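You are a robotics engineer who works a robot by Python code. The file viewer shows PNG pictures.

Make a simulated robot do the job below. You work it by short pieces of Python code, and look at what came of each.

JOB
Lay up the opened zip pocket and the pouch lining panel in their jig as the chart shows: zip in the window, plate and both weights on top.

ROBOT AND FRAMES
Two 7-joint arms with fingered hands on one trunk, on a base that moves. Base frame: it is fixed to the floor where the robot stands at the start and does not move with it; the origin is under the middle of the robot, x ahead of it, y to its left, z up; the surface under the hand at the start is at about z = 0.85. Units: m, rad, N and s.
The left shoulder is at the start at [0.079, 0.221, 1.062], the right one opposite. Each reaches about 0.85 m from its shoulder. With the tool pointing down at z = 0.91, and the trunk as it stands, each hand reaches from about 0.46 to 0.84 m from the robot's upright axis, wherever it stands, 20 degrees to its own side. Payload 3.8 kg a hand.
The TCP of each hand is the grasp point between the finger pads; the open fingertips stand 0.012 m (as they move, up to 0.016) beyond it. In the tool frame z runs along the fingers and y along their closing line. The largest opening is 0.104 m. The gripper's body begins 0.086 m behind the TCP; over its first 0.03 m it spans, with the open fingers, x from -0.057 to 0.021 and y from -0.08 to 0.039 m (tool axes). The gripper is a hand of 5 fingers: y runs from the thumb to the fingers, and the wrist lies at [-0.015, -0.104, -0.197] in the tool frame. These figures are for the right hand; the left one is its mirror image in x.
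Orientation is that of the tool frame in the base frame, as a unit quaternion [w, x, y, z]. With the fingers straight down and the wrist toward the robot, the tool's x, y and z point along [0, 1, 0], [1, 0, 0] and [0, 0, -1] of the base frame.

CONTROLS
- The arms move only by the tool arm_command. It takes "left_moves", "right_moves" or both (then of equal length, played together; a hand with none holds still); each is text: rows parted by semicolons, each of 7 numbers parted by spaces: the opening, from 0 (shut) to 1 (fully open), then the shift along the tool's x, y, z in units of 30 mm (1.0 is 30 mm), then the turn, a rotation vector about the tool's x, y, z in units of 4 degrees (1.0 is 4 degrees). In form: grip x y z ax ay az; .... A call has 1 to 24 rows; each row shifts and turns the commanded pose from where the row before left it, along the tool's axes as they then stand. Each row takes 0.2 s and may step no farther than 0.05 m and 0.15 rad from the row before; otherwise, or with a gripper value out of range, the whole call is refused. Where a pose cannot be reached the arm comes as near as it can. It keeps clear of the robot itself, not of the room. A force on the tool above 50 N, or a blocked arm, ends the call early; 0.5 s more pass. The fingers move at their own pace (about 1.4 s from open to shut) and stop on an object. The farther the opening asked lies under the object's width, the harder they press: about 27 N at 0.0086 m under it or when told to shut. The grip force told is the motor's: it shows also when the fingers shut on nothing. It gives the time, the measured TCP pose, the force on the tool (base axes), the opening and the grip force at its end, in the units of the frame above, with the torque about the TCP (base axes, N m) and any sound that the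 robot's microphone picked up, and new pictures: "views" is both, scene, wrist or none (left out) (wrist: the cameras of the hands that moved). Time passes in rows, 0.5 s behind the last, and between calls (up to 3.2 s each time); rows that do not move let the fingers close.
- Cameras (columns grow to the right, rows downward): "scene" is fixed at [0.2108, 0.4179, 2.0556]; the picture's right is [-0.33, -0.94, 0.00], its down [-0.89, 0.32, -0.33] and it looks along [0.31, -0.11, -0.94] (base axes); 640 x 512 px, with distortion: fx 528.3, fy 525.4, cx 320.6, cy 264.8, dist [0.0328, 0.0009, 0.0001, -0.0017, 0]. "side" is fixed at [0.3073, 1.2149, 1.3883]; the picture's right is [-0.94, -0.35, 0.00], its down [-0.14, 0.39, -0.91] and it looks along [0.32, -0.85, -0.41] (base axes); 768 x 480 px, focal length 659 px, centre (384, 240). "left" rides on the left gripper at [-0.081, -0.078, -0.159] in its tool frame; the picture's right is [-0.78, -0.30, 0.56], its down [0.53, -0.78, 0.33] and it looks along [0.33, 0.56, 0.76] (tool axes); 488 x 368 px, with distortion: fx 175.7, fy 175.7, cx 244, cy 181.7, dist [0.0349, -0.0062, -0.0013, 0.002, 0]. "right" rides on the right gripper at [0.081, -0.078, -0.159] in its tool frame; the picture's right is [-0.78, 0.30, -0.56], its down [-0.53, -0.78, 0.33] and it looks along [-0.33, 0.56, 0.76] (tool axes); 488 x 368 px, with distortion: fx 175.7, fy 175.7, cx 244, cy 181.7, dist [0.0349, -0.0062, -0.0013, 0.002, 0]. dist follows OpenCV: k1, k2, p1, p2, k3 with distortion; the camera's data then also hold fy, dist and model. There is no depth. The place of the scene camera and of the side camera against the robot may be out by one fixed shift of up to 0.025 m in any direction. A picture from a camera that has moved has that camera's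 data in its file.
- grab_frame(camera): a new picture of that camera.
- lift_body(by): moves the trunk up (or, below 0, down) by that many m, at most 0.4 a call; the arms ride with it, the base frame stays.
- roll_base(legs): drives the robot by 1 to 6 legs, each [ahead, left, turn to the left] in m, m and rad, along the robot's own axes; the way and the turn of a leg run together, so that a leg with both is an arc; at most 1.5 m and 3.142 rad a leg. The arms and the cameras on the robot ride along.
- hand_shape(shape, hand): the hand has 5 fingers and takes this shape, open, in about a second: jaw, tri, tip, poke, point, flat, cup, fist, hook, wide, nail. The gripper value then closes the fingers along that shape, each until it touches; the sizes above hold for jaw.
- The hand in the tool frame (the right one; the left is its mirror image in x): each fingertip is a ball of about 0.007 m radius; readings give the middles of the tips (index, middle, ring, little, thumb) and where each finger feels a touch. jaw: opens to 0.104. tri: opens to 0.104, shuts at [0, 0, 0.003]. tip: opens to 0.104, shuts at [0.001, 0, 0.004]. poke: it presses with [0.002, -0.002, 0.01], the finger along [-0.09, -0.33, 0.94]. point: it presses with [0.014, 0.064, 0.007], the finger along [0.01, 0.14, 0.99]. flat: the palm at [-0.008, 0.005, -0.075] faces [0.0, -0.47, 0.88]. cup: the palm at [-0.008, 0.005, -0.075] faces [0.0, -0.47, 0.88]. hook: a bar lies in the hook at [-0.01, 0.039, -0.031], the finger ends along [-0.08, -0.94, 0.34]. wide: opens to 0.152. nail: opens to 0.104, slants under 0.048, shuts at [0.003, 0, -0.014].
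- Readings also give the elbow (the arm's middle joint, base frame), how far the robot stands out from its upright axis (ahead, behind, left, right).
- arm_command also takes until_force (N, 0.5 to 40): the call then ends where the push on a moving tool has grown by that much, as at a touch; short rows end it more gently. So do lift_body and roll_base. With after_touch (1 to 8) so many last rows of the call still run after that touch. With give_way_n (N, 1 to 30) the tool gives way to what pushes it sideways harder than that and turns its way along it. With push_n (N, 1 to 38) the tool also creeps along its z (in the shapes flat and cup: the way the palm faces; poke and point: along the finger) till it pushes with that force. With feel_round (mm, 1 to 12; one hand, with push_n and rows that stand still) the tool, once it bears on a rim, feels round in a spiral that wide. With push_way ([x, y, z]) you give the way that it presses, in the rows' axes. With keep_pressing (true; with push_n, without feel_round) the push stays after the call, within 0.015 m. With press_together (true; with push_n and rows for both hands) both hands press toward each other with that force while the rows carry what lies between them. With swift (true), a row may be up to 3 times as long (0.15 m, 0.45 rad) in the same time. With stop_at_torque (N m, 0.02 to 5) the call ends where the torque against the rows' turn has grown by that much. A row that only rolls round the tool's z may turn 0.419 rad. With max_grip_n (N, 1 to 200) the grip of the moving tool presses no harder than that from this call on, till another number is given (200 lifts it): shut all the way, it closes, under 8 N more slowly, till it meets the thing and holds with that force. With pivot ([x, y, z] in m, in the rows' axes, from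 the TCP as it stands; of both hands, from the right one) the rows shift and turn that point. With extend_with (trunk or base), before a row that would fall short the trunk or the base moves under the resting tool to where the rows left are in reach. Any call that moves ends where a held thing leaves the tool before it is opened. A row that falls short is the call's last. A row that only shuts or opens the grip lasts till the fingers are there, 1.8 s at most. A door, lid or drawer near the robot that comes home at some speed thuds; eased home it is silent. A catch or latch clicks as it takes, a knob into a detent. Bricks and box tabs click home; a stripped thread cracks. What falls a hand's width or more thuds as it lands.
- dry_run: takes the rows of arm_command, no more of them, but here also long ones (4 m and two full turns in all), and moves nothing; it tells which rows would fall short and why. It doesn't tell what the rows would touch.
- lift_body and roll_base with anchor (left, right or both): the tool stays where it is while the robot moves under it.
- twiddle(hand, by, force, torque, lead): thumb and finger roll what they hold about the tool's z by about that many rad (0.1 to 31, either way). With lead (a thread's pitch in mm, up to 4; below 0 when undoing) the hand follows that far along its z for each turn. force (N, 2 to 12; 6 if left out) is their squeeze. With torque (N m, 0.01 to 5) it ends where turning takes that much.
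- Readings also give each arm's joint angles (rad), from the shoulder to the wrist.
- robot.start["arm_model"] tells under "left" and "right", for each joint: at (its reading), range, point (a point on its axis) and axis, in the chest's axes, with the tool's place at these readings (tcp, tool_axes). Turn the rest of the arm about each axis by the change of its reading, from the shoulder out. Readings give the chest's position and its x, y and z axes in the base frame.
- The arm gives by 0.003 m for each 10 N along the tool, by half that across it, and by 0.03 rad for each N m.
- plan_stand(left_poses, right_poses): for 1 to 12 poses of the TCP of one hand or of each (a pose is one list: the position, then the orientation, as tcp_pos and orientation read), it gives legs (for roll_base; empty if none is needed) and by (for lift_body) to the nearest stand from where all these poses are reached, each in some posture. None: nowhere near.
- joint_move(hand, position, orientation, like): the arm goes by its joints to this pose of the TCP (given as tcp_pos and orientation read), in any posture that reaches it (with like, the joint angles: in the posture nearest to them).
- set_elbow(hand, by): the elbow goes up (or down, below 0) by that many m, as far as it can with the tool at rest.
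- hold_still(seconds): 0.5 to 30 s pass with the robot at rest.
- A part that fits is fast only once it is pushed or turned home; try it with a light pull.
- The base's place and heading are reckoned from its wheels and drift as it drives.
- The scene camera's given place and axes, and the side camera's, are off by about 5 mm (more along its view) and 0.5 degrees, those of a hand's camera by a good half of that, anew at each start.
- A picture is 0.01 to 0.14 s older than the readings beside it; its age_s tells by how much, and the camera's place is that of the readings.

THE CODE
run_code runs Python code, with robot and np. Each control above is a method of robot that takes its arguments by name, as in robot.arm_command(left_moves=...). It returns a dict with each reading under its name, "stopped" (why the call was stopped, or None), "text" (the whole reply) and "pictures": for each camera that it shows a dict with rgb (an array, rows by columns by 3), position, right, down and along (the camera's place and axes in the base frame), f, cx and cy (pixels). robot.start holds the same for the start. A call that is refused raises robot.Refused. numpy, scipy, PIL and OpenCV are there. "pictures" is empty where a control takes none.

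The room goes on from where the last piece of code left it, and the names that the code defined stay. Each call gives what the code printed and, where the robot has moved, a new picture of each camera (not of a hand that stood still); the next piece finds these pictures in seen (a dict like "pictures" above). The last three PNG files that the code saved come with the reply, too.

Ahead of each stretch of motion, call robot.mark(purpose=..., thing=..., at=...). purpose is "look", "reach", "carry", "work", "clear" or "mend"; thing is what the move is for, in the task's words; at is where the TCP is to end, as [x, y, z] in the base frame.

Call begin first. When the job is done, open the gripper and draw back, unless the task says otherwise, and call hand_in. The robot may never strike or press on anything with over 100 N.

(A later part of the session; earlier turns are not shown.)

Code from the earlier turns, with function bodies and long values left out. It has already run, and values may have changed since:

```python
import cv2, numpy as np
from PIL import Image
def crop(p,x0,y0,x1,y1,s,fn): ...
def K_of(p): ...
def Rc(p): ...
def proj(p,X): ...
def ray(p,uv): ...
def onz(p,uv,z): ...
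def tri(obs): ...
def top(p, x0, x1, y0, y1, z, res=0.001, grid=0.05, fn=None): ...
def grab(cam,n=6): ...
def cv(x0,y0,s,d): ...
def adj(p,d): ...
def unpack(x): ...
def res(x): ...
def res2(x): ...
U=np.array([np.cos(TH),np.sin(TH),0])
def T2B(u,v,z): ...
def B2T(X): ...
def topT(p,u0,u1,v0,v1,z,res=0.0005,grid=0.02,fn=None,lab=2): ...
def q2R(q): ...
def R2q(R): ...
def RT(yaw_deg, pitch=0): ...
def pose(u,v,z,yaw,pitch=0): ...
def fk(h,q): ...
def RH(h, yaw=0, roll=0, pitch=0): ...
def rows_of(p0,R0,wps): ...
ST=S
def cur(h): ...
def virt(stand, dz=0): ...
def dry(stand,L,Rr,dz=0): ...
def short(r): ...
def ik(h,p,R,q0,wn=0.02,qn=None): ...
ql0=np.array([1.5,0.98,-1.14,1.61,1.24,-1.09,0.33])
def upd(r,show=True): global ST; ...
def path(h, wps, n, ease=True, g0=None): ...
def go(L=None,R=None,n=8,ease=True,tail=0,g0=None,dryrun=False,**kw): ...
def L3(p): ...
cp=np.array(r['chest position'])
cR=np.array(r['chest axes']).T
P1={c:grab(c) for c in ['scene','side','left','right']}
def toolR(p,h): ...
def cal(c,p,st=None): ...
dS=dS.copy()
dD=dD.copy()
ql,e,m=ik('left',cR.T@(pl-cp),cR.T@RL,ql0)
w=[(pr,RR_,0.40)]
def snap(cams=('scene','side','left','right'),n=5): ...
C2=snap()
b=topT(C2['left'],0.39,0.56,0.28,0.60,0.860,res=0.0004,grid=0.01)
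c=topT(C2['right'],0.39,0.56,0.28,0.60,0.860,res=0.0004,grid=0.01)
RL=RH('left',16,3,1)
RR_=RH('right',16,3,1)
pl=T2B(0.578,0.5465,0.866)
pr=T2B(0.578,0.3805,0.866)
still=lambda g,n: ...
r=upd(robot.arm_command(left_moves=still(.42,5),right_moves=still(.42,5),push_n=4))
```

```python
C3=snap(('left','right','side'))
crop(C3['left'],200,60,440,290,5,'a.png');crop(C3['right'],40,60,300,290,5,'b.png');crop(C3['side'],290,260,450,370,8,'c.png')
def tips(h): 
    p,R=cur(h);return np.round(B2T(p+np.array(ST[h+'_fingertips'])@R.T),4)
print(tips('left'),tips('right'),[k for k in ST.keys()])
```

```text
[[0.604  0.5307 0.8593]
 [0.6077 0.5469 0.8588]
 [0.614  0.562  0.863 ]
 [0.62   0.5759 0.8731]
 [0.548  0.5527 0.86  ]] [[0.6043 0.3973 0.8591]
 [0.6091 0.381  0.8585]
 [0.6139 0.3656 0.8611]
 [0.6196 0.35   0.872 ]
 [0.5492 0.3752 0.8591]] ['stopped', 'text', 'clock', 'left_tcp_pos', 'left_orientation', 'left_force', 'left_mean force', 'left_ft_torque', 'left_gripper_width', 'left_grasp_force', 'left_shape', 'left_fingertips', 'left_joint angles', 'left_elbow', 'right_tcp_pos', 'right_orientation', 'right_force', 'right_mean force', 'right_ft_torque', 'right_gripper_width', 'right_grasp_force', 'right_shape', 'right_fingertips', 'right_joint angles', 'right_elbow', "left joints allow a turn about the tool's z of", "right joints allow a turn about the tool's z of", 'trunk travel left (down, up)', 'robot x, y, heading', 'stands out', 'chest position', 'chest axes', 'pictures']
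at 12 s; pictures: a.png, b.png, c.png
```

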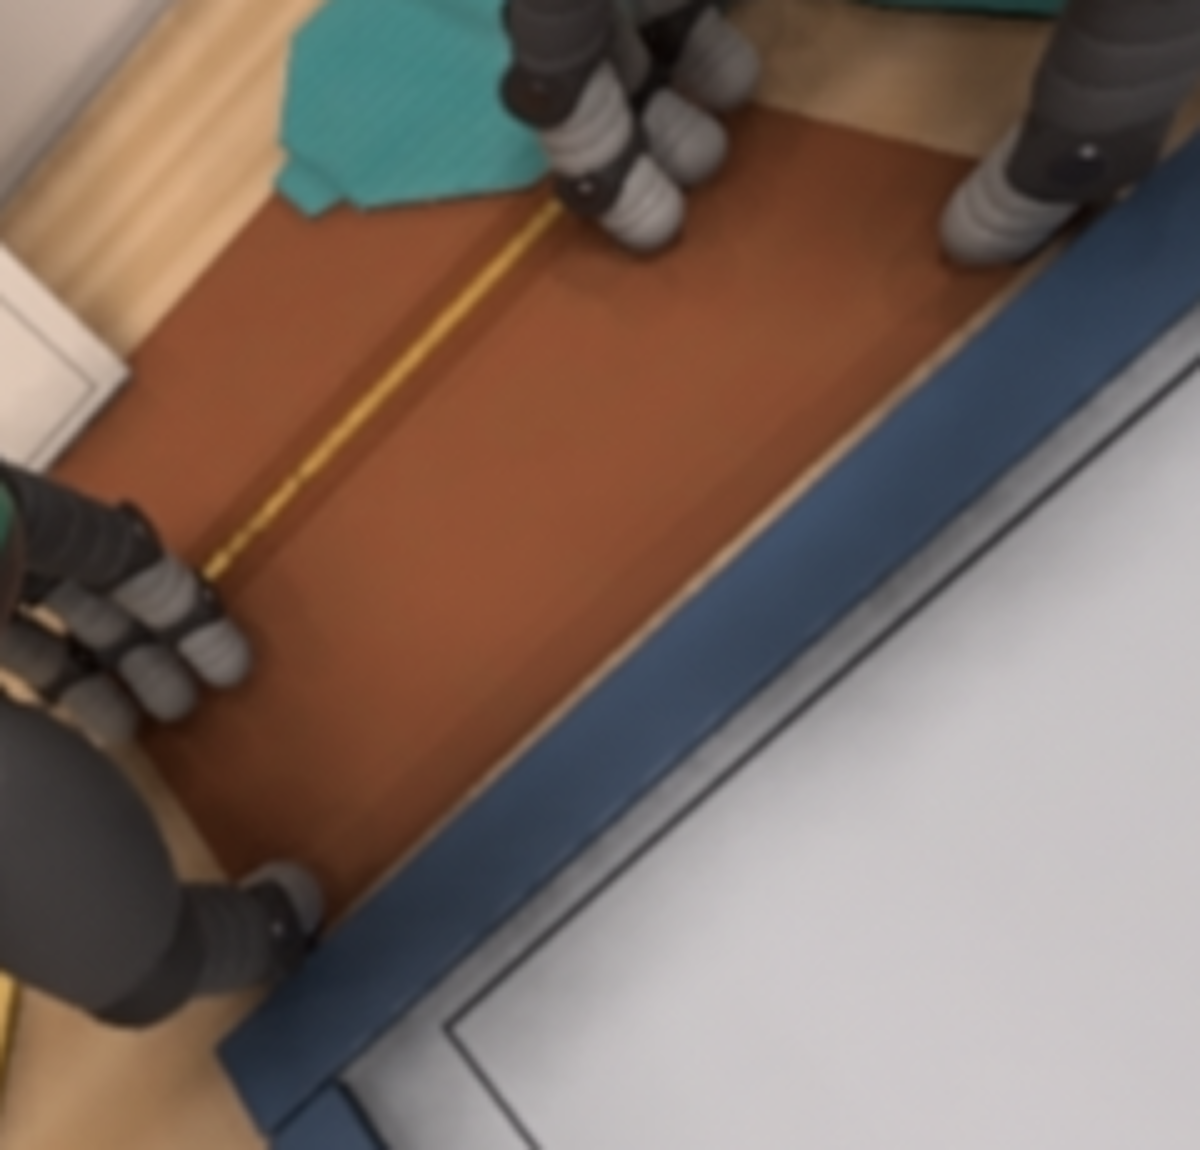

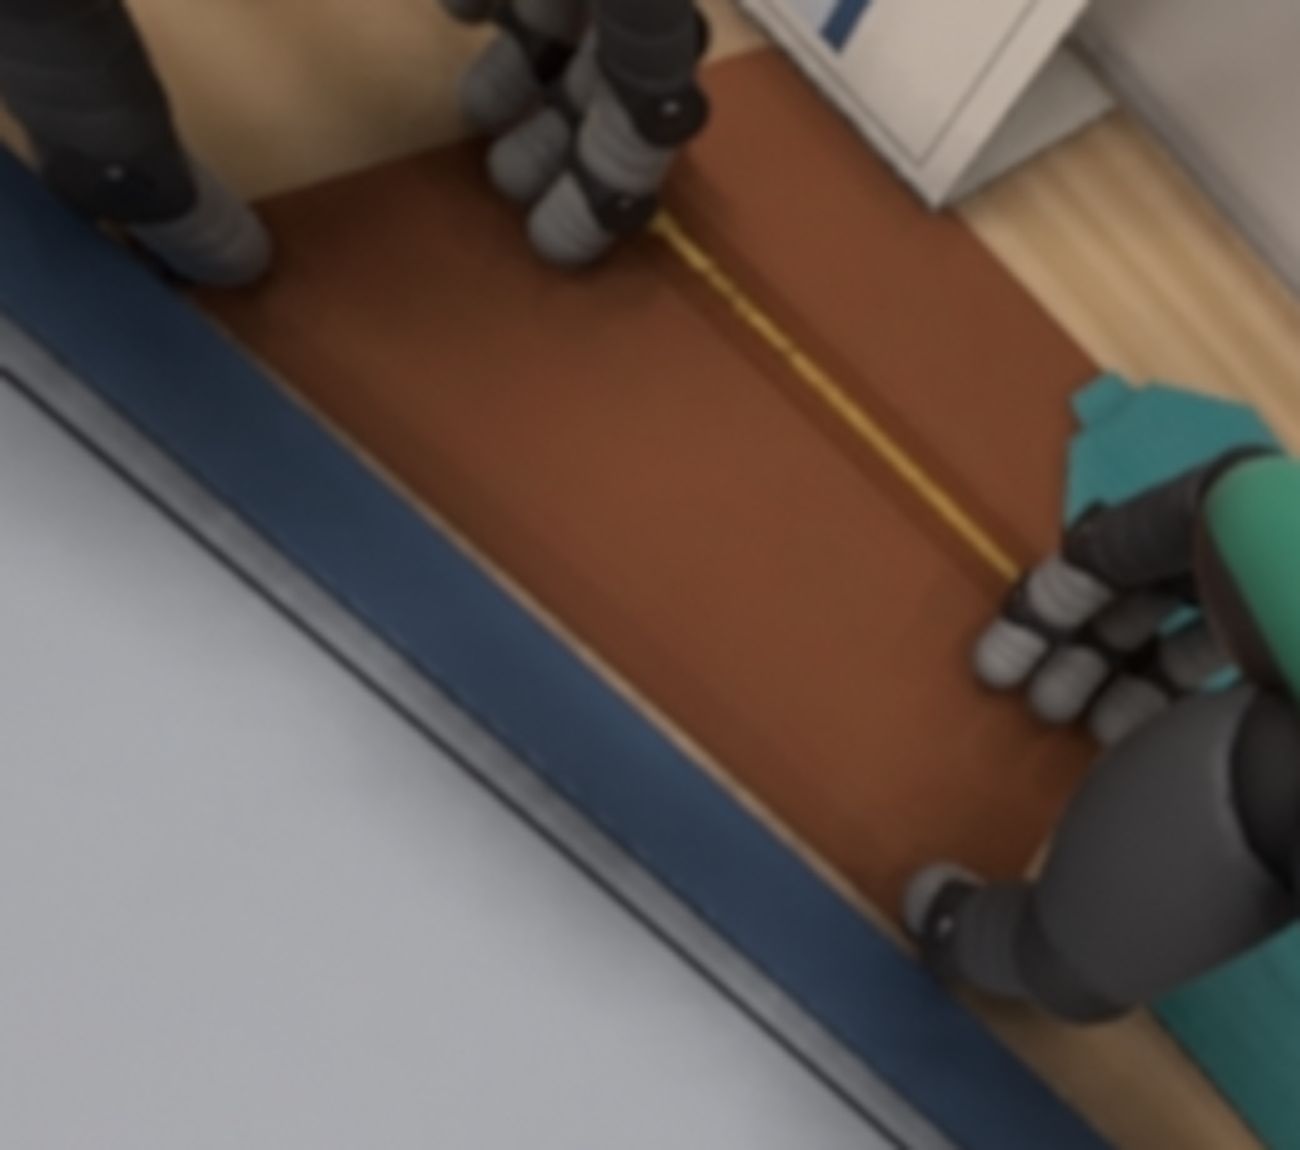

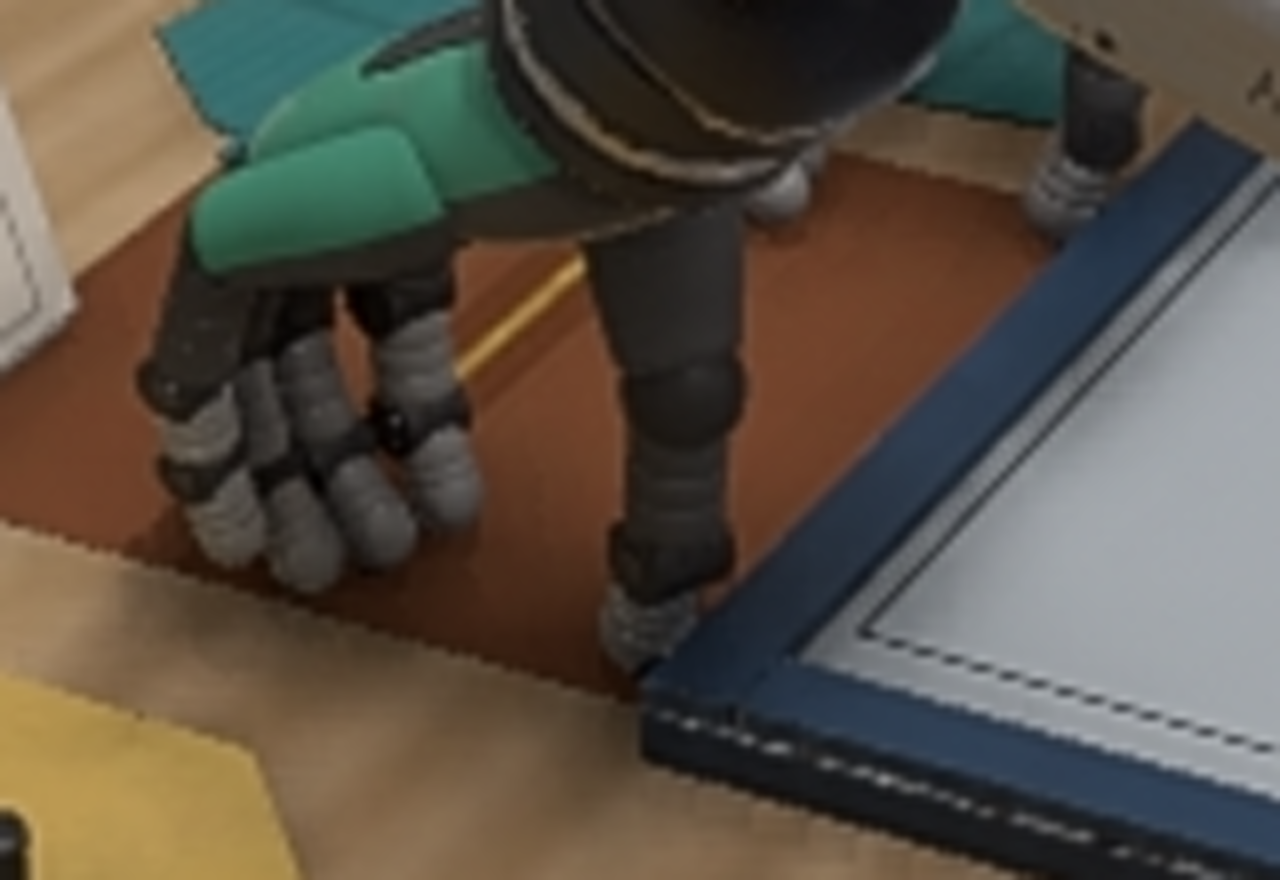

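```python
robot.mark(purpose='work',thing='zip pocket',at=L3(pl))
mv=still(.36,4)+'; '+still(0,3)
r=upd(robot.arm_command(left_moves=mv,right_moves=mv,push_n=5))
print(r['text'])
print(tips('left'),tips('right'))
C4=snap(('left','right','side'))
crop(C4['left'],200,60,440,290,5,'a.png');crop(C4['right'],40,60,300,290,5,'b.png');crop(C4['side'],270,250,450,370,8,'c.png')
```

```text
stopped: stopped in row 3 (left hand): the held thing left the tool; the commanded pose is now the measured one t 12.9
  left T [0.5765 0.5441 0.8622] F [0.2, 0.9, 5.4] w 0.0362 g 0.0 q [1.587, 0.675, -1.208, 1.189, 1.337, -1.044, 0.059]
  right T [0.5791 0.3829 0.8625] F [-0.4, 0.6, 4.4] w 0.0362 g 0.1 q [1.737, 0.204, -1.473, 1.147, -2.143, 1.126, -2.229]
clock: 12.9
left_tcp_pos: [0.643, 0.4636, 0.8622]
left_orientation: [0.02, 0.836, 0.547, -0.016]
left_force: [0.2, 0.9, 5.4]
left_mean force: [1.58, -0.86, 3.2]
left_ft_torque: [0.05, -0.04, 0.05]
left_gripper_width: 0.0362
left_grasp_force: 0.0
left_shape: jaw
left_fingertips: [[-0.0064, 0.0256, 0.0037], [0.0108, 0.024, 0.004], [0.0266, 0.0258, -0.0004], [0.0428, 0.0275, -0.012], [0.0, -0.0256, 0.0034]]
left_joint angles: [1.587, 0.675, -1.208, 1.189, 1.337, -1.044, 0.059]
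left_elbow: [0.2525, 0.6445, 1.0192]
right_tcp_pos: [0.6244, 0.3035, 0.8625]
right_orientation: [-0.016, 0.653, 0.757, 0.026]
right_force: [-0.4, 0.6, 4.4]
right_mean force: [0.62, 0.65, 2.2]
right_ft_torque: [0.0, 0.01, 0.03]
right_gripper_width: 0.0362
right_grasp_force: 0.1
right_shape: jaw
right_fingertips: [[0.0059, 0.0256, 0.0042], [-0.0109, 0.0245, 0.004], [-0.0275, 0.0256, -0.0006], [-0.0435, 0.0271, -0.0123], [0.0003, -0.0252, 0.0025]]
right_joint angles: [1.737, 0.204, -1.473, 1.147, -2.143, 1.126, -2.229]
right_elbow: [0.3031, 0.0141, 1.0445]
left joints allow a turn about the tool's z of: [0.698, -1.745]
right joints allow a turn about the tool's z of: [1.047, -0.524]
trunk travel left (down, up): [-0.152, 0.305]
robot x, y, heading: [-0.0699, 0.2634, 0.006]
stands out: [0.779, 0.365, 0.456, 0.358]
chest position: [-0.0277, 0.2625, 1.0742]
chest axes: [[0.971, 0.0073, -0.2391], [-0.0075, 1.0, 0.0], [0.2391, 0.0018, 0.971]]
stopped in row 3 (left hand): the held thing left the tool; the commanded pose is now the measured one
[[0.5994 0.5307 0.8592]
 [0.6026 0.5476 0.8581]
 [0.6087 0.5625 0.8617]
 [0.6148 0.5782 0.8725]
 [0.5519 0.551  0.8584]] [[0.6021 0.3959 0.8591]
 [0.6057 0.3794 0.8583]
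 [0.6113 0.3635 0.862 ]
 [0.6171 0.3479 0.8727]
 [0.5548 0.3764 0.8596]]
at 13 s; pictures: scene, right, left, side, a.png, b.png, c.png
```

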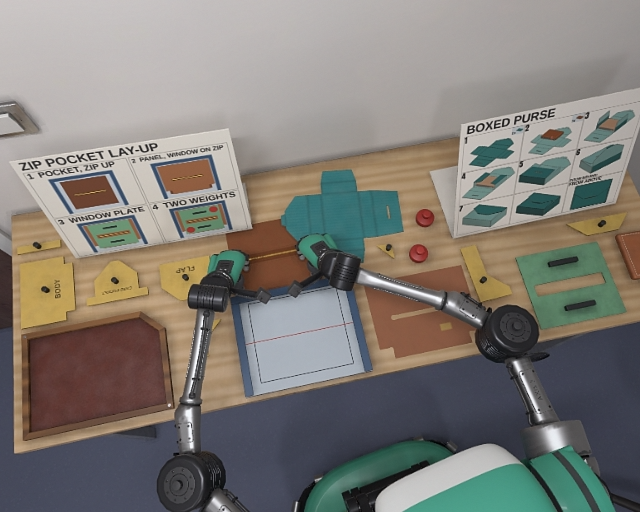

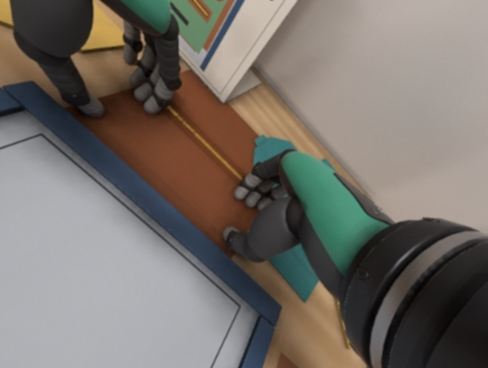

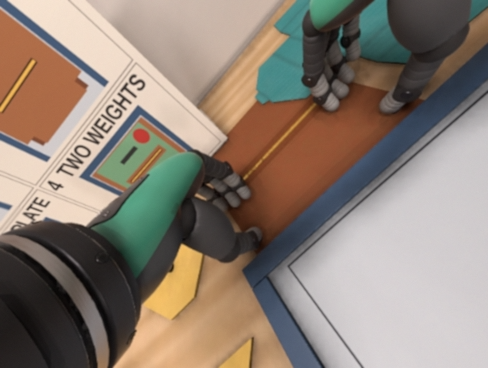

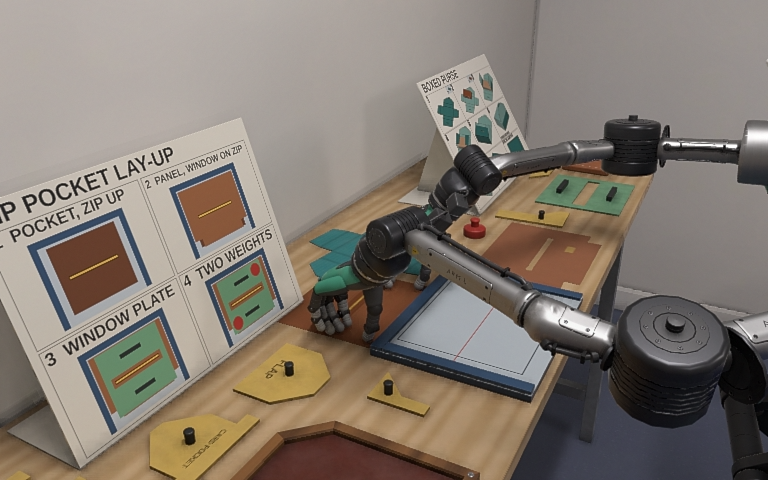

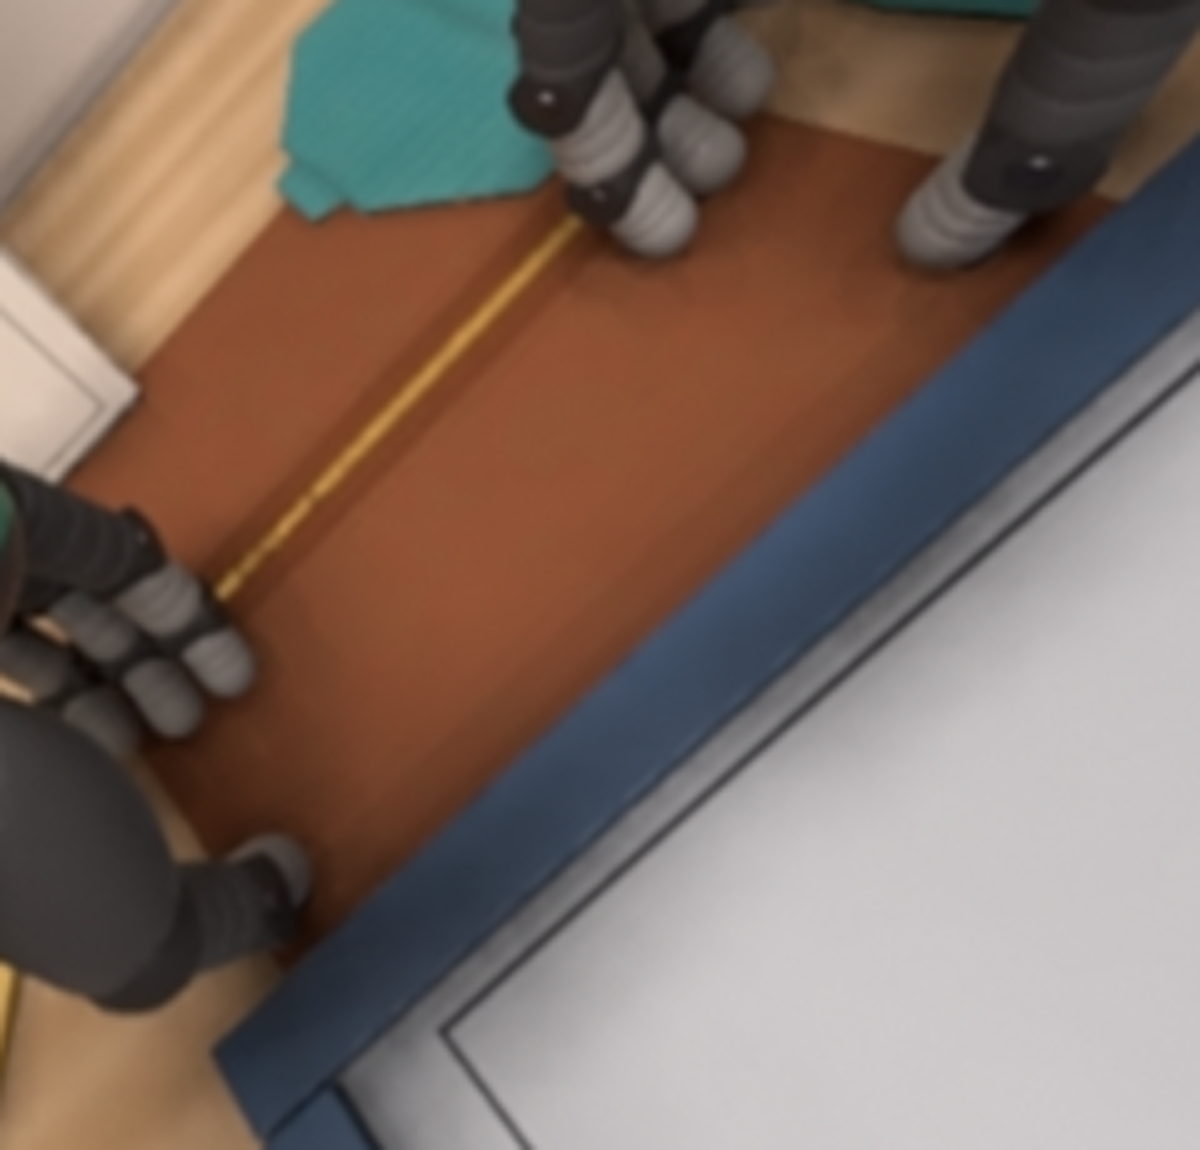

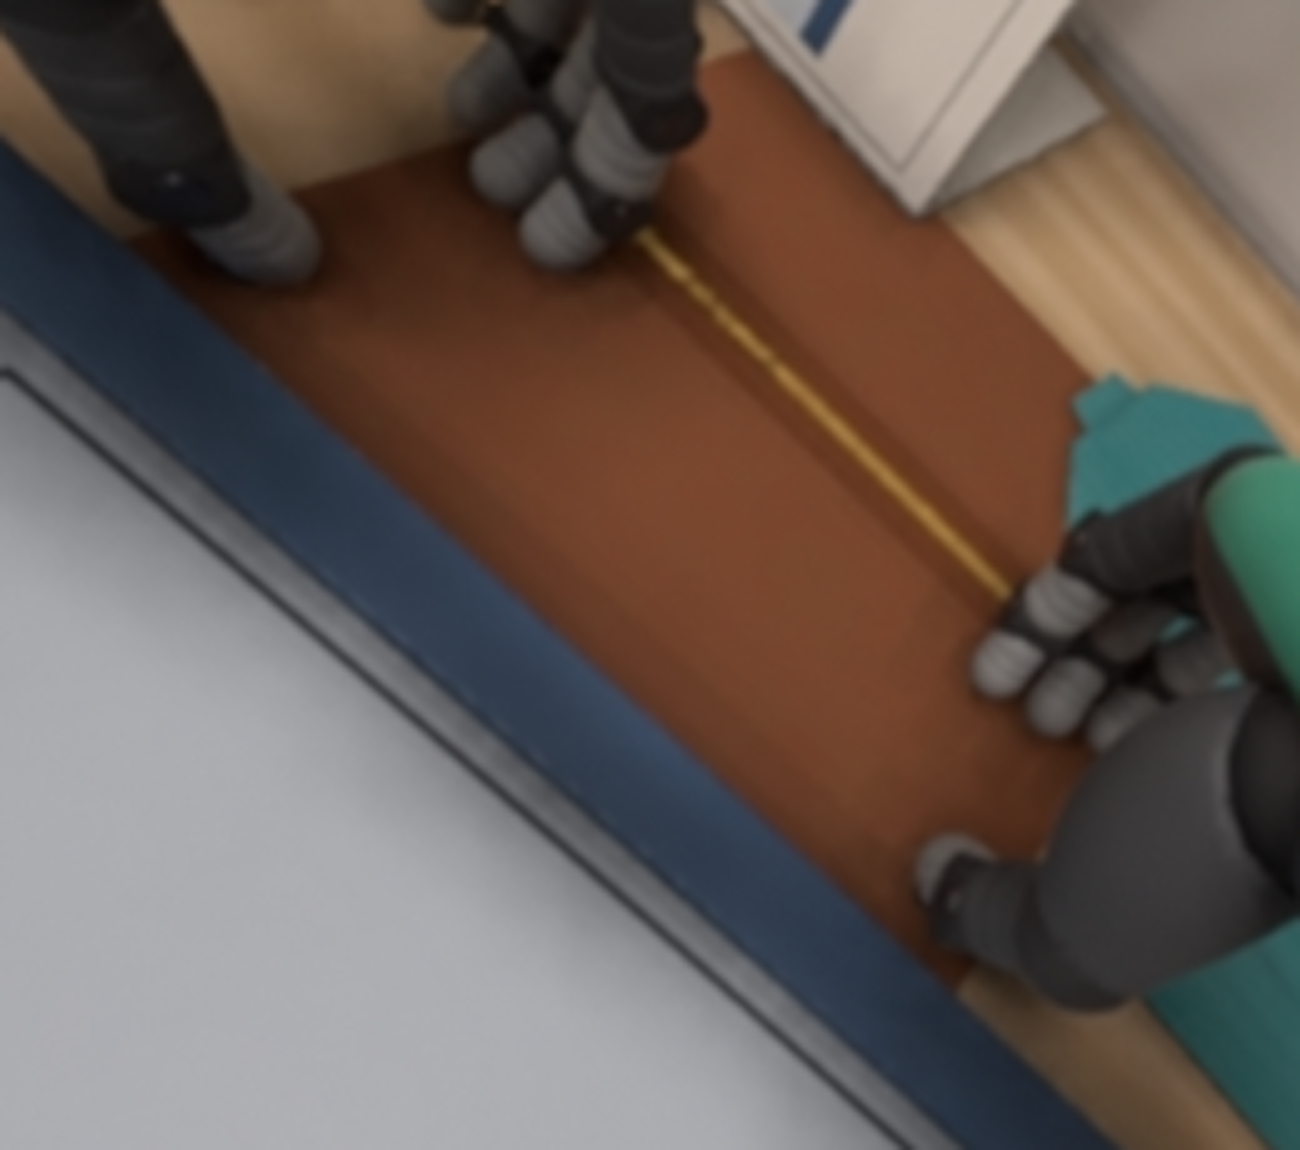

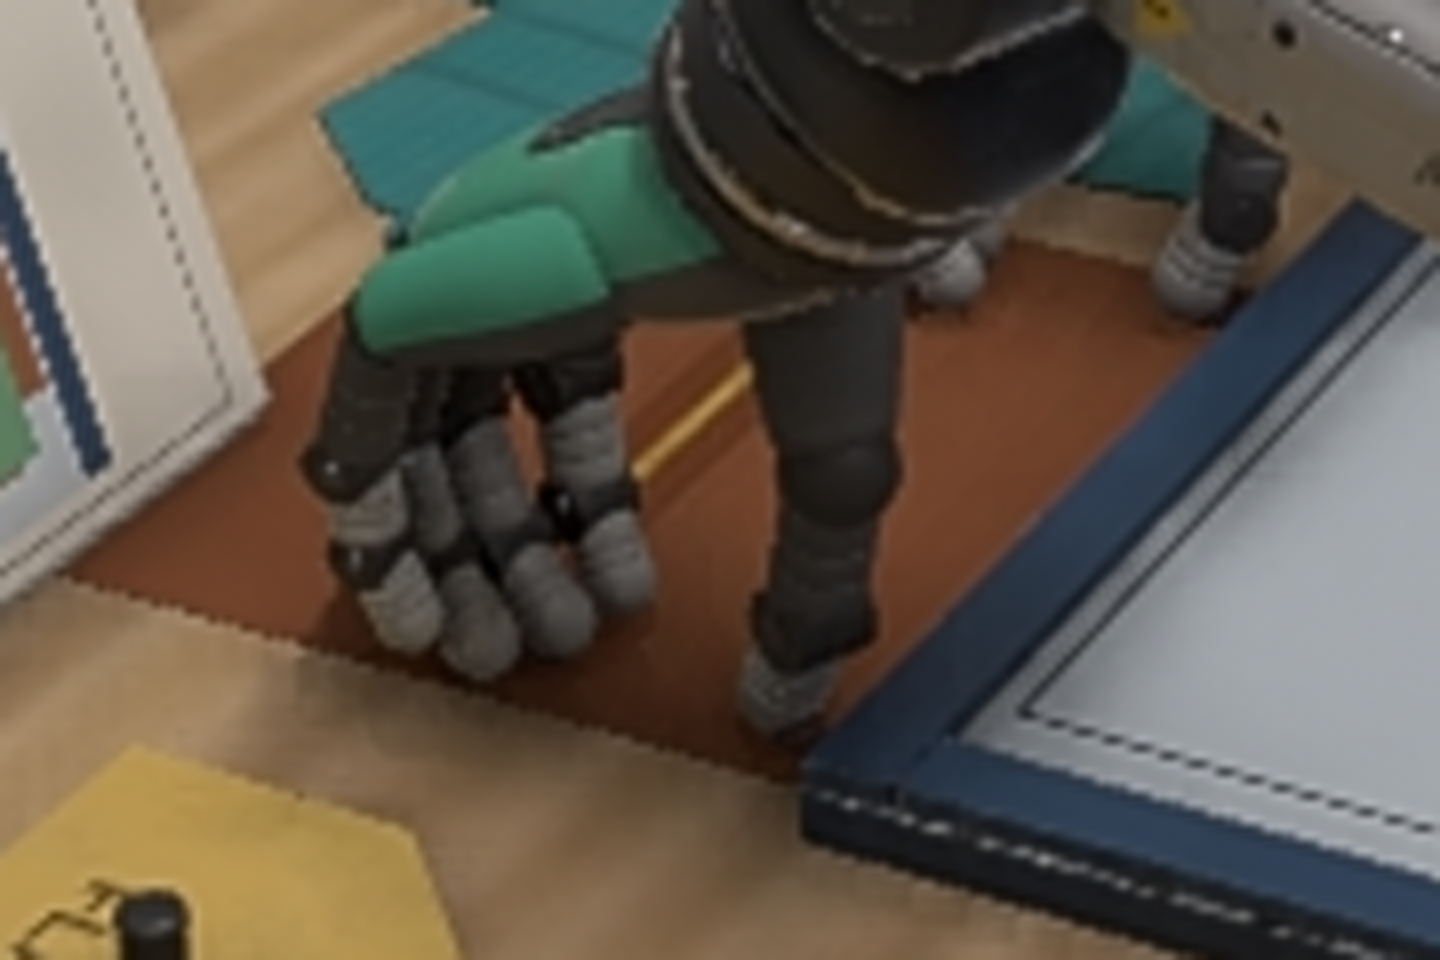

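```python
C4.update(snap(('scene',)))
A=cal('scene',P1['scene'])
a=topT(A,0.50,0.90,0.10,1.0,0.851,res=0.0006,grid=0.02);b=topT(C4['scene'],0.50,0.90,0.10,1.0,0.851,res=0.0006,grid=0.02)
Image.fromarray(np.vstack([a,b])).save('a.png')
d=np.abs(C4['side']['rgb'].astype(int)-P1['side']['rgb']).sum(2).clip(0,255).astype(np.uint8)
crop(d,0,100,500,480,3,'b.png')
b=topT(C4['left'],0.49,0.75,0.31,0.61,0.851,res=0.0004,grid=0.01);c=topT(C4['right'],0.49,0.75,0.31,0.61,0.851,res=0.0004,grid=0.01)
Image.fromarray(np.hstack([b,c])).save('c.png')
```

```text
at 13 s; pictures: a.png, b.png, c.png
```

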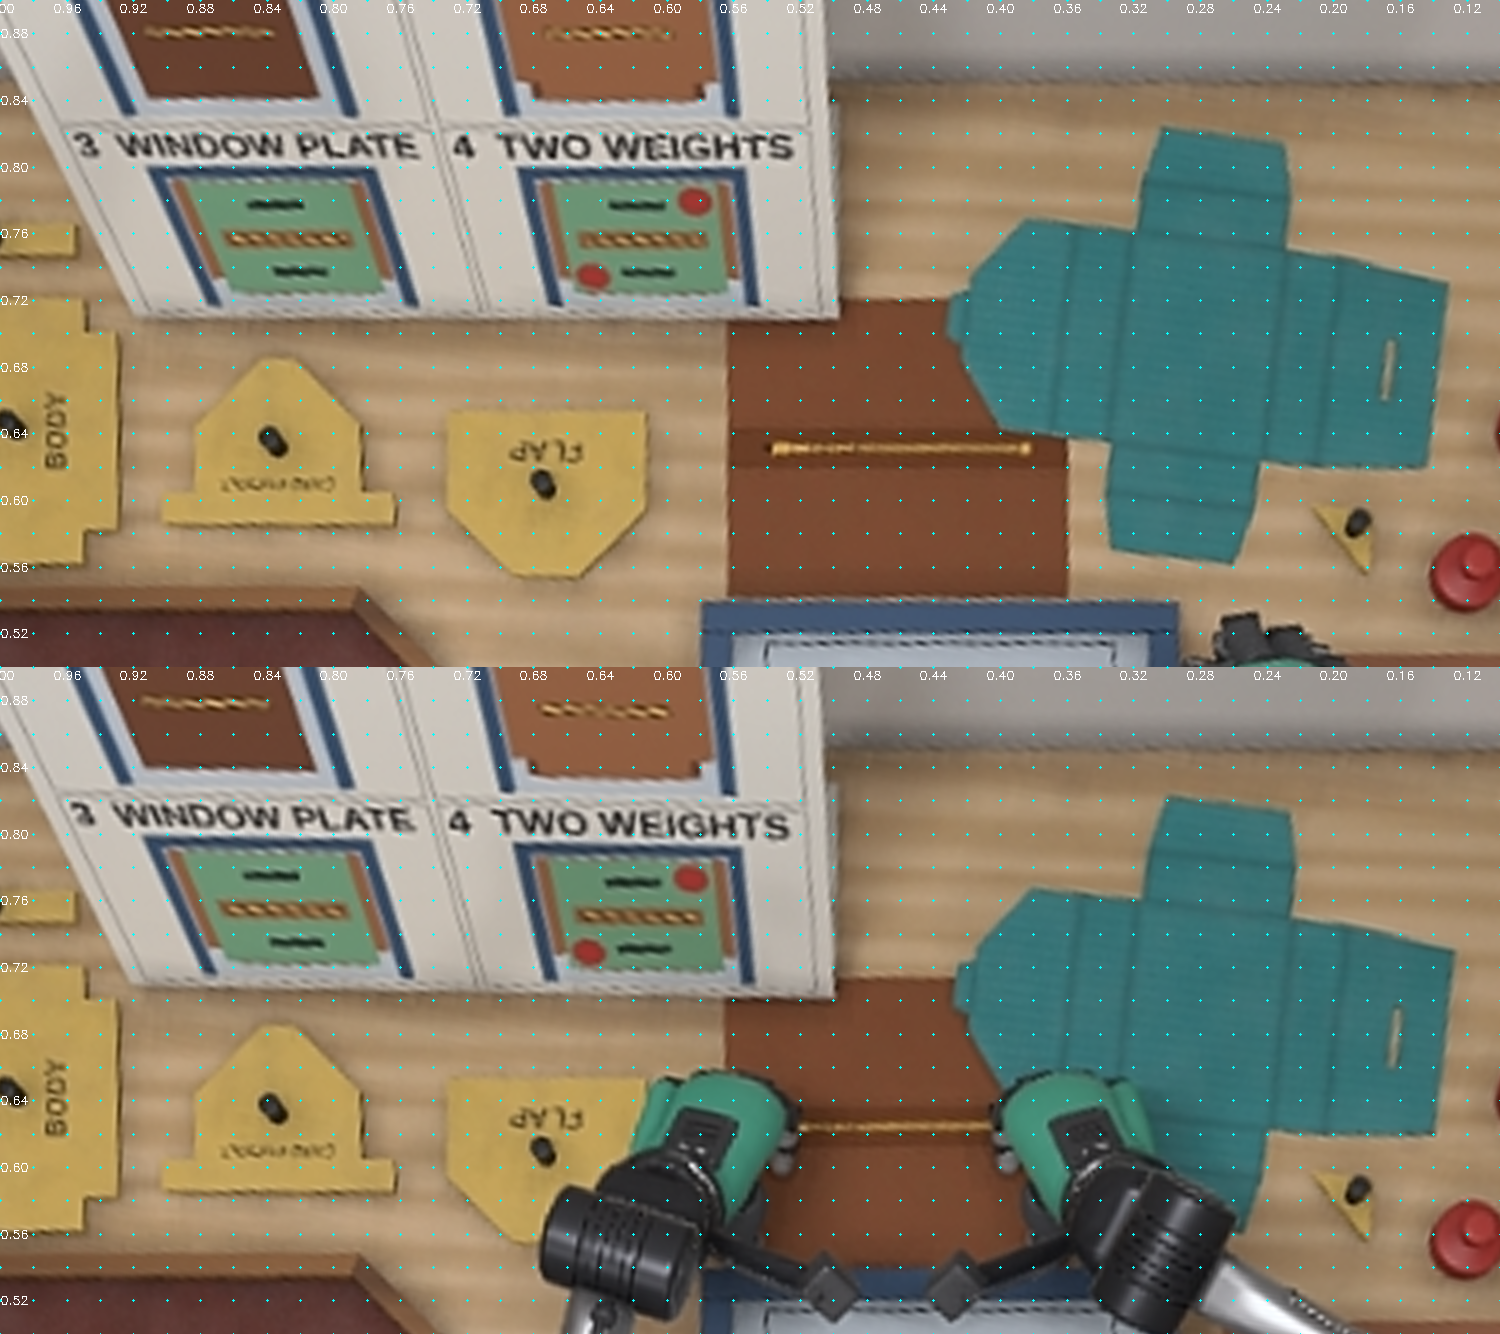

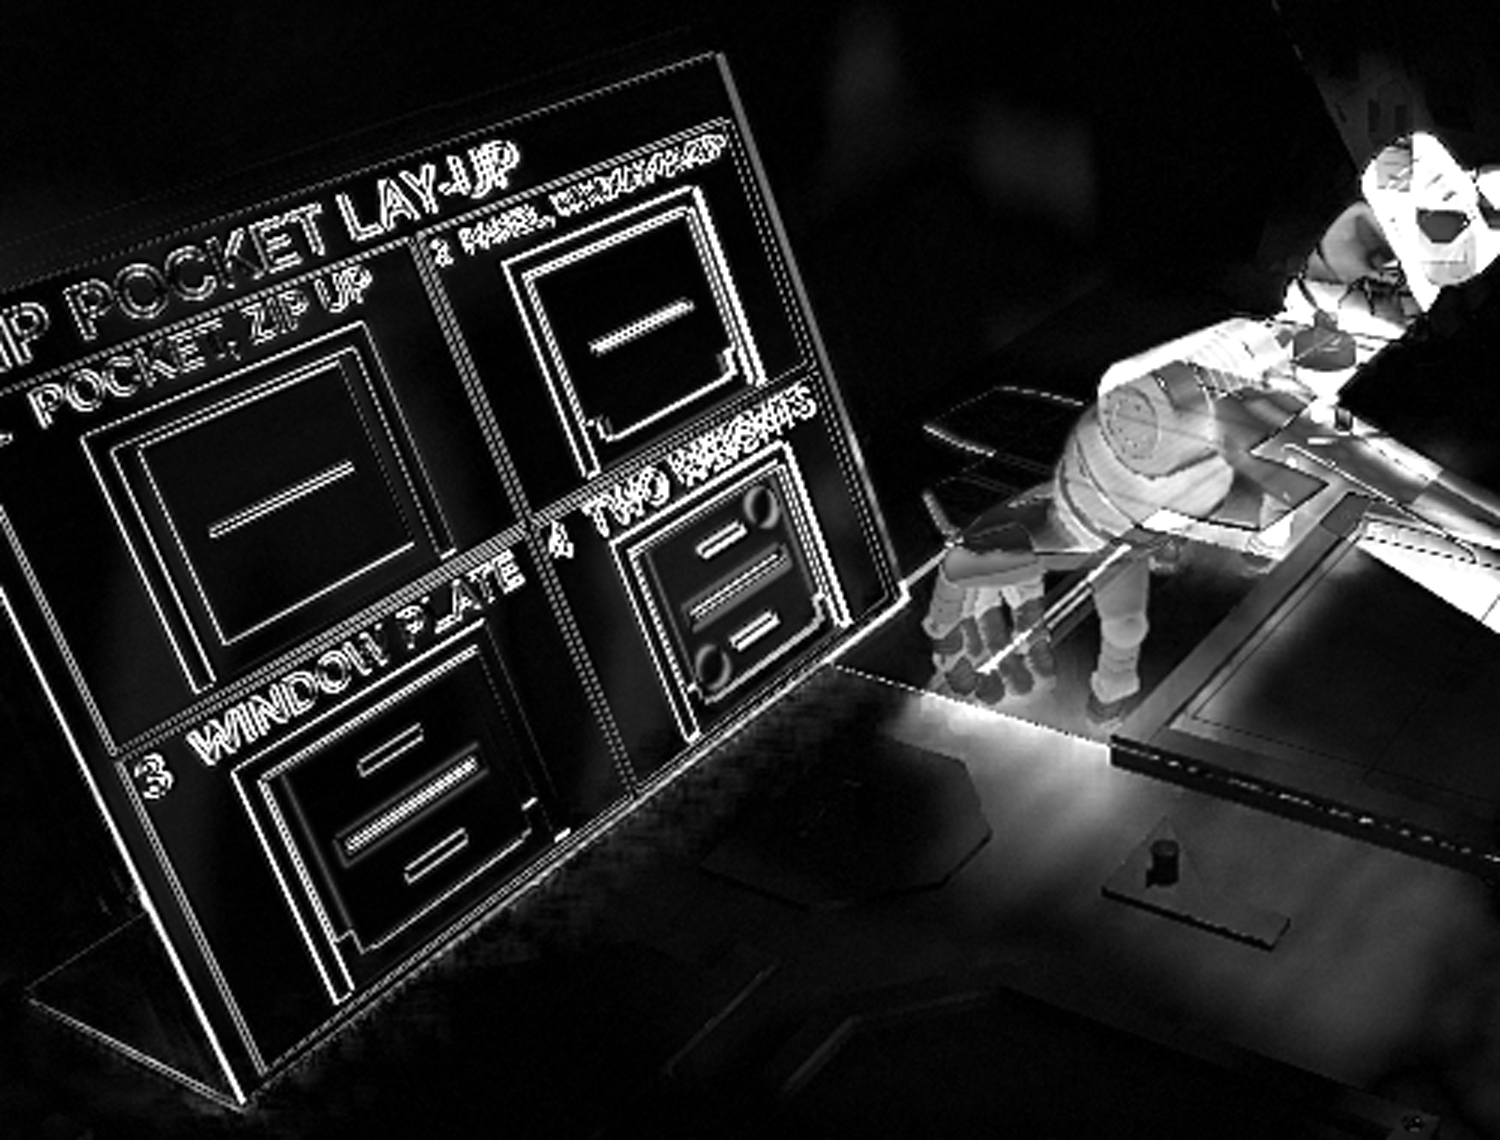

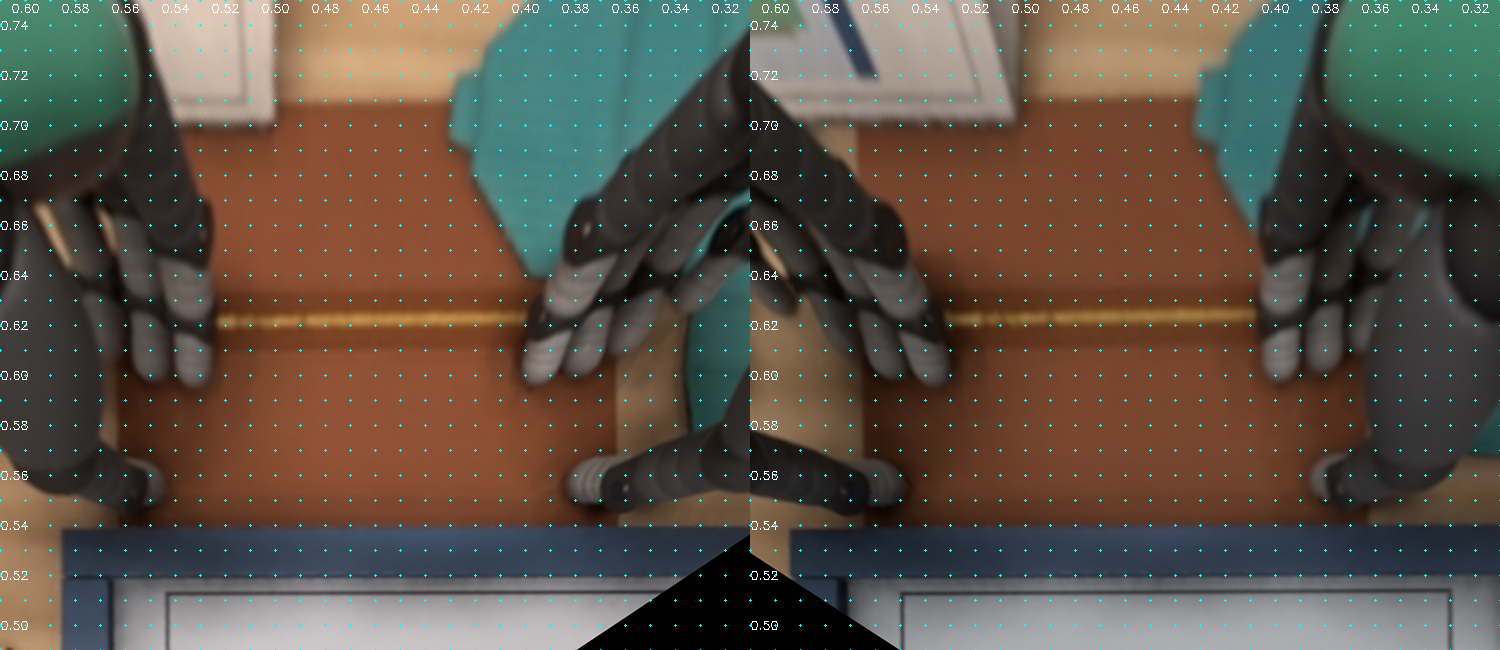

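```python
Xa,e=tri([(C4['scene'],np.array([229.,129])),(C4['side'],np.array([241.,118]))]);print(B2T(Xa),e)
Xb,e=tri([(C4['scene'],np.array([253.,229])),(C4['side'],np.array([303.,300]))]);print(B2T(Xb),e)
d=B2T(Xa)-B2T(Xb);print(np.degrees(np.arctan2(d[0],d[2])))
RP=RH('left',10,0,32)
w=[(T2B(0.578,0.546,0.878),RL,0.36),(T2B(0.63,0.568,0.888),RH('left',13,0,18),0.1),(T2B(0.682,0.585,0.873),RP,0.0)]
print(go(L=w,n=10,dryrun=True))
crop(C4['side'],0,380,140,480,8,'a.png');crop(C4['right'],200,50,280,120,12,'b.png')
```

```text
[0.79583201 0.49540597 1.13562186] [array([-0.1,  0. ]), array([0.1, 0.1])]
[0.70005798 0.49811396 0.85180768] [array([-0.3, -0.4]), array([0.7, 0.3])]
18.64713641339372
['every row is in reach']
at 13 s; pictures: scene, side, a.png, b.png
```

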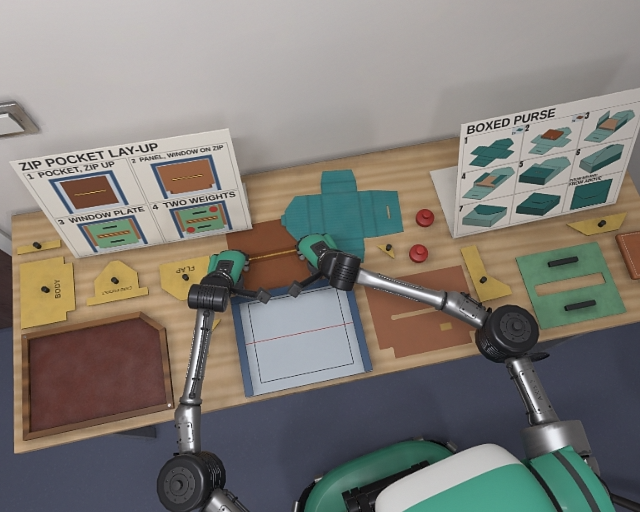

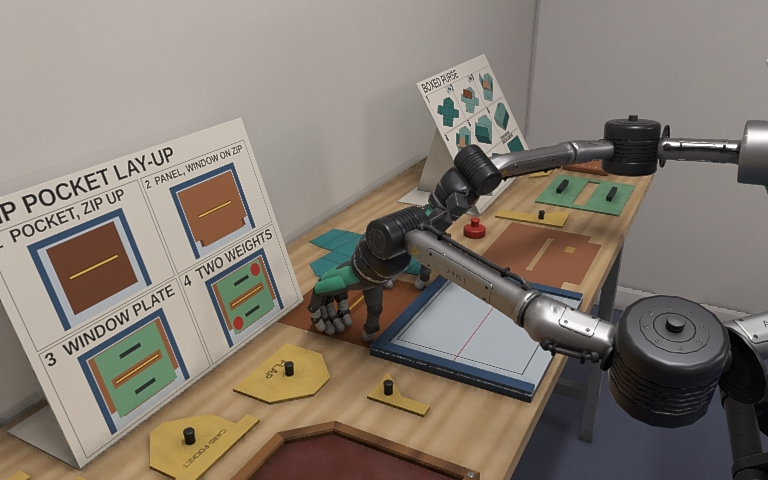

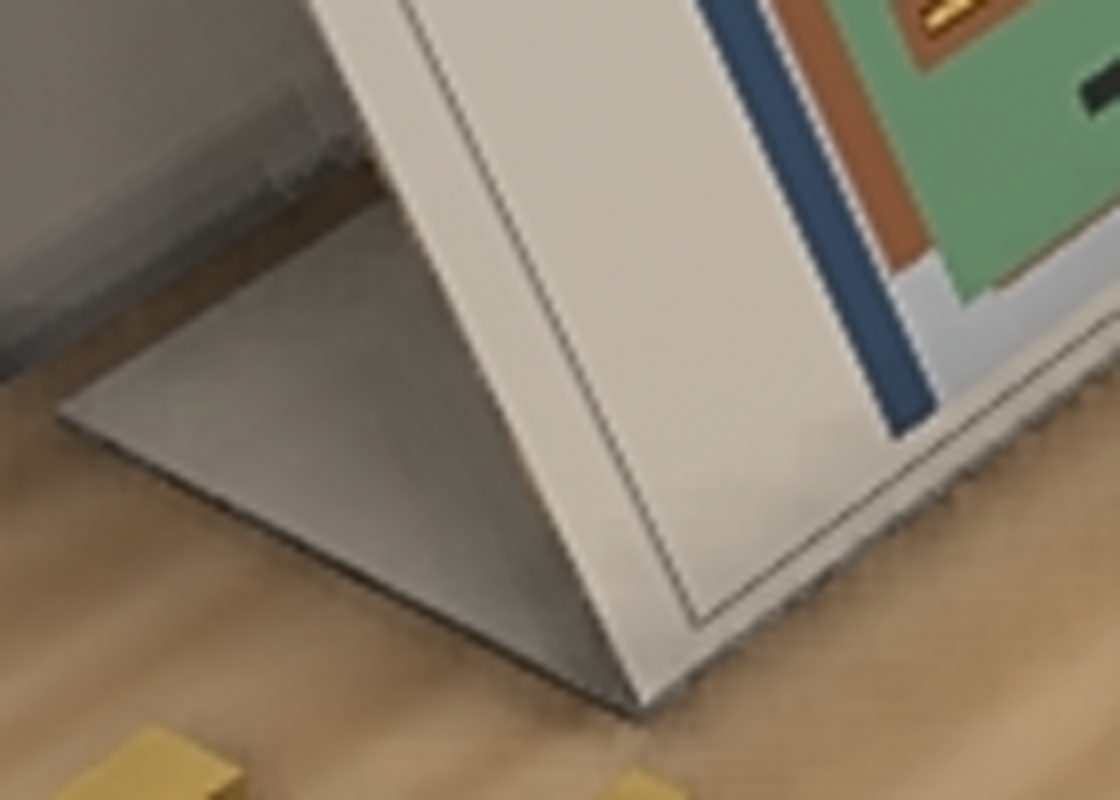

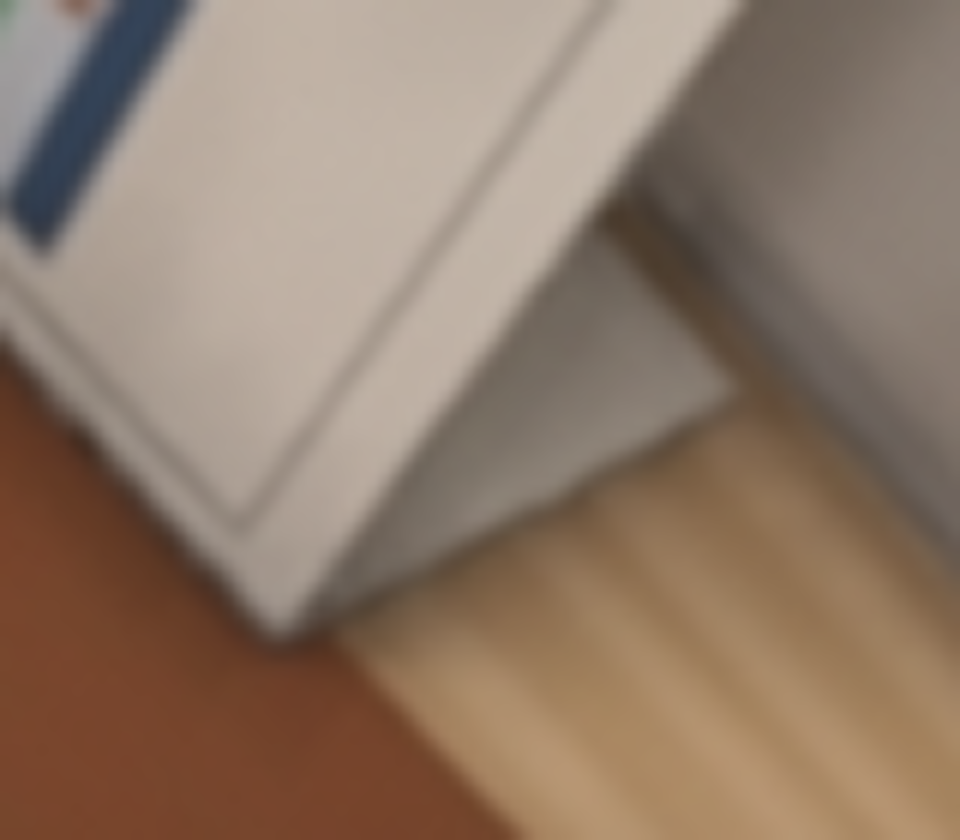

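```python
robot.mark(purpose='mend',thing='chart',at=L3(T2B(0.686,0.585,0.874)))
r=upd(robot.arm_command(right_moves=still(.36,3),push_n=10,keep_pressing=True))
RP=RH('left',8,0,36)
w=[(T2B(0.578,0.546,0.880),RL,0.36),(T2B(0.63,0.568,0.890),RH('left',12,0,20),0.05),(T2B(0.686,0.585,0.874),RP,0.0)]
r=go(L=w,n=10)
print(tips('left'))
C5=snap(('left','right','side'))
crop(C5['side'],230,230,410,370,8,'a.png');crop(C5['right'],100,0,300,160,6,'b.png')
```

```text
stopped: None t 14.0
  left T [0.5759 0.5435 0.8634] F [0.0, 0.7, 3.0] w 0.038 g 0.0 q [1.587, 0.675, -1.208, 1.187, 1.337, -1.045, 0.059]
  right T [0.5786 0.3832 0.863 ] F [-0.5, -1.3, 11.3] w 0.0366 g 0.2 q [1.735, 0.201, -1.473, 1.141, -2.142, 1.126, -2.229]
stopped: None t 17.4
  left T [0.6886 0.5856 0.872 ] F [0.8, -0.7, -0.2] w 0.0 g 27.2 q [1.421, 0.602, -1.108, 0.984, 1.122, -0.307, 0.058]
  right T [0.579  0.3834 0.862 ] F [-0.8, -0.3, 9.3] w 0.0391 g 0.0 q [1.735, 0.201, -1.473, 1.141, -2.14, 1.126, -2.232]
[[0.6922 0.5759 0.871 ]
 [0.694  0.5965 0.8711]
 [0.6961 0.6119 0.8729]
 [0.6927 0.6271 0.8864]
 [0.6897 0.5874 0.8728]]
at 23 s; pictures: scene, left, side, a.png, b.png
```

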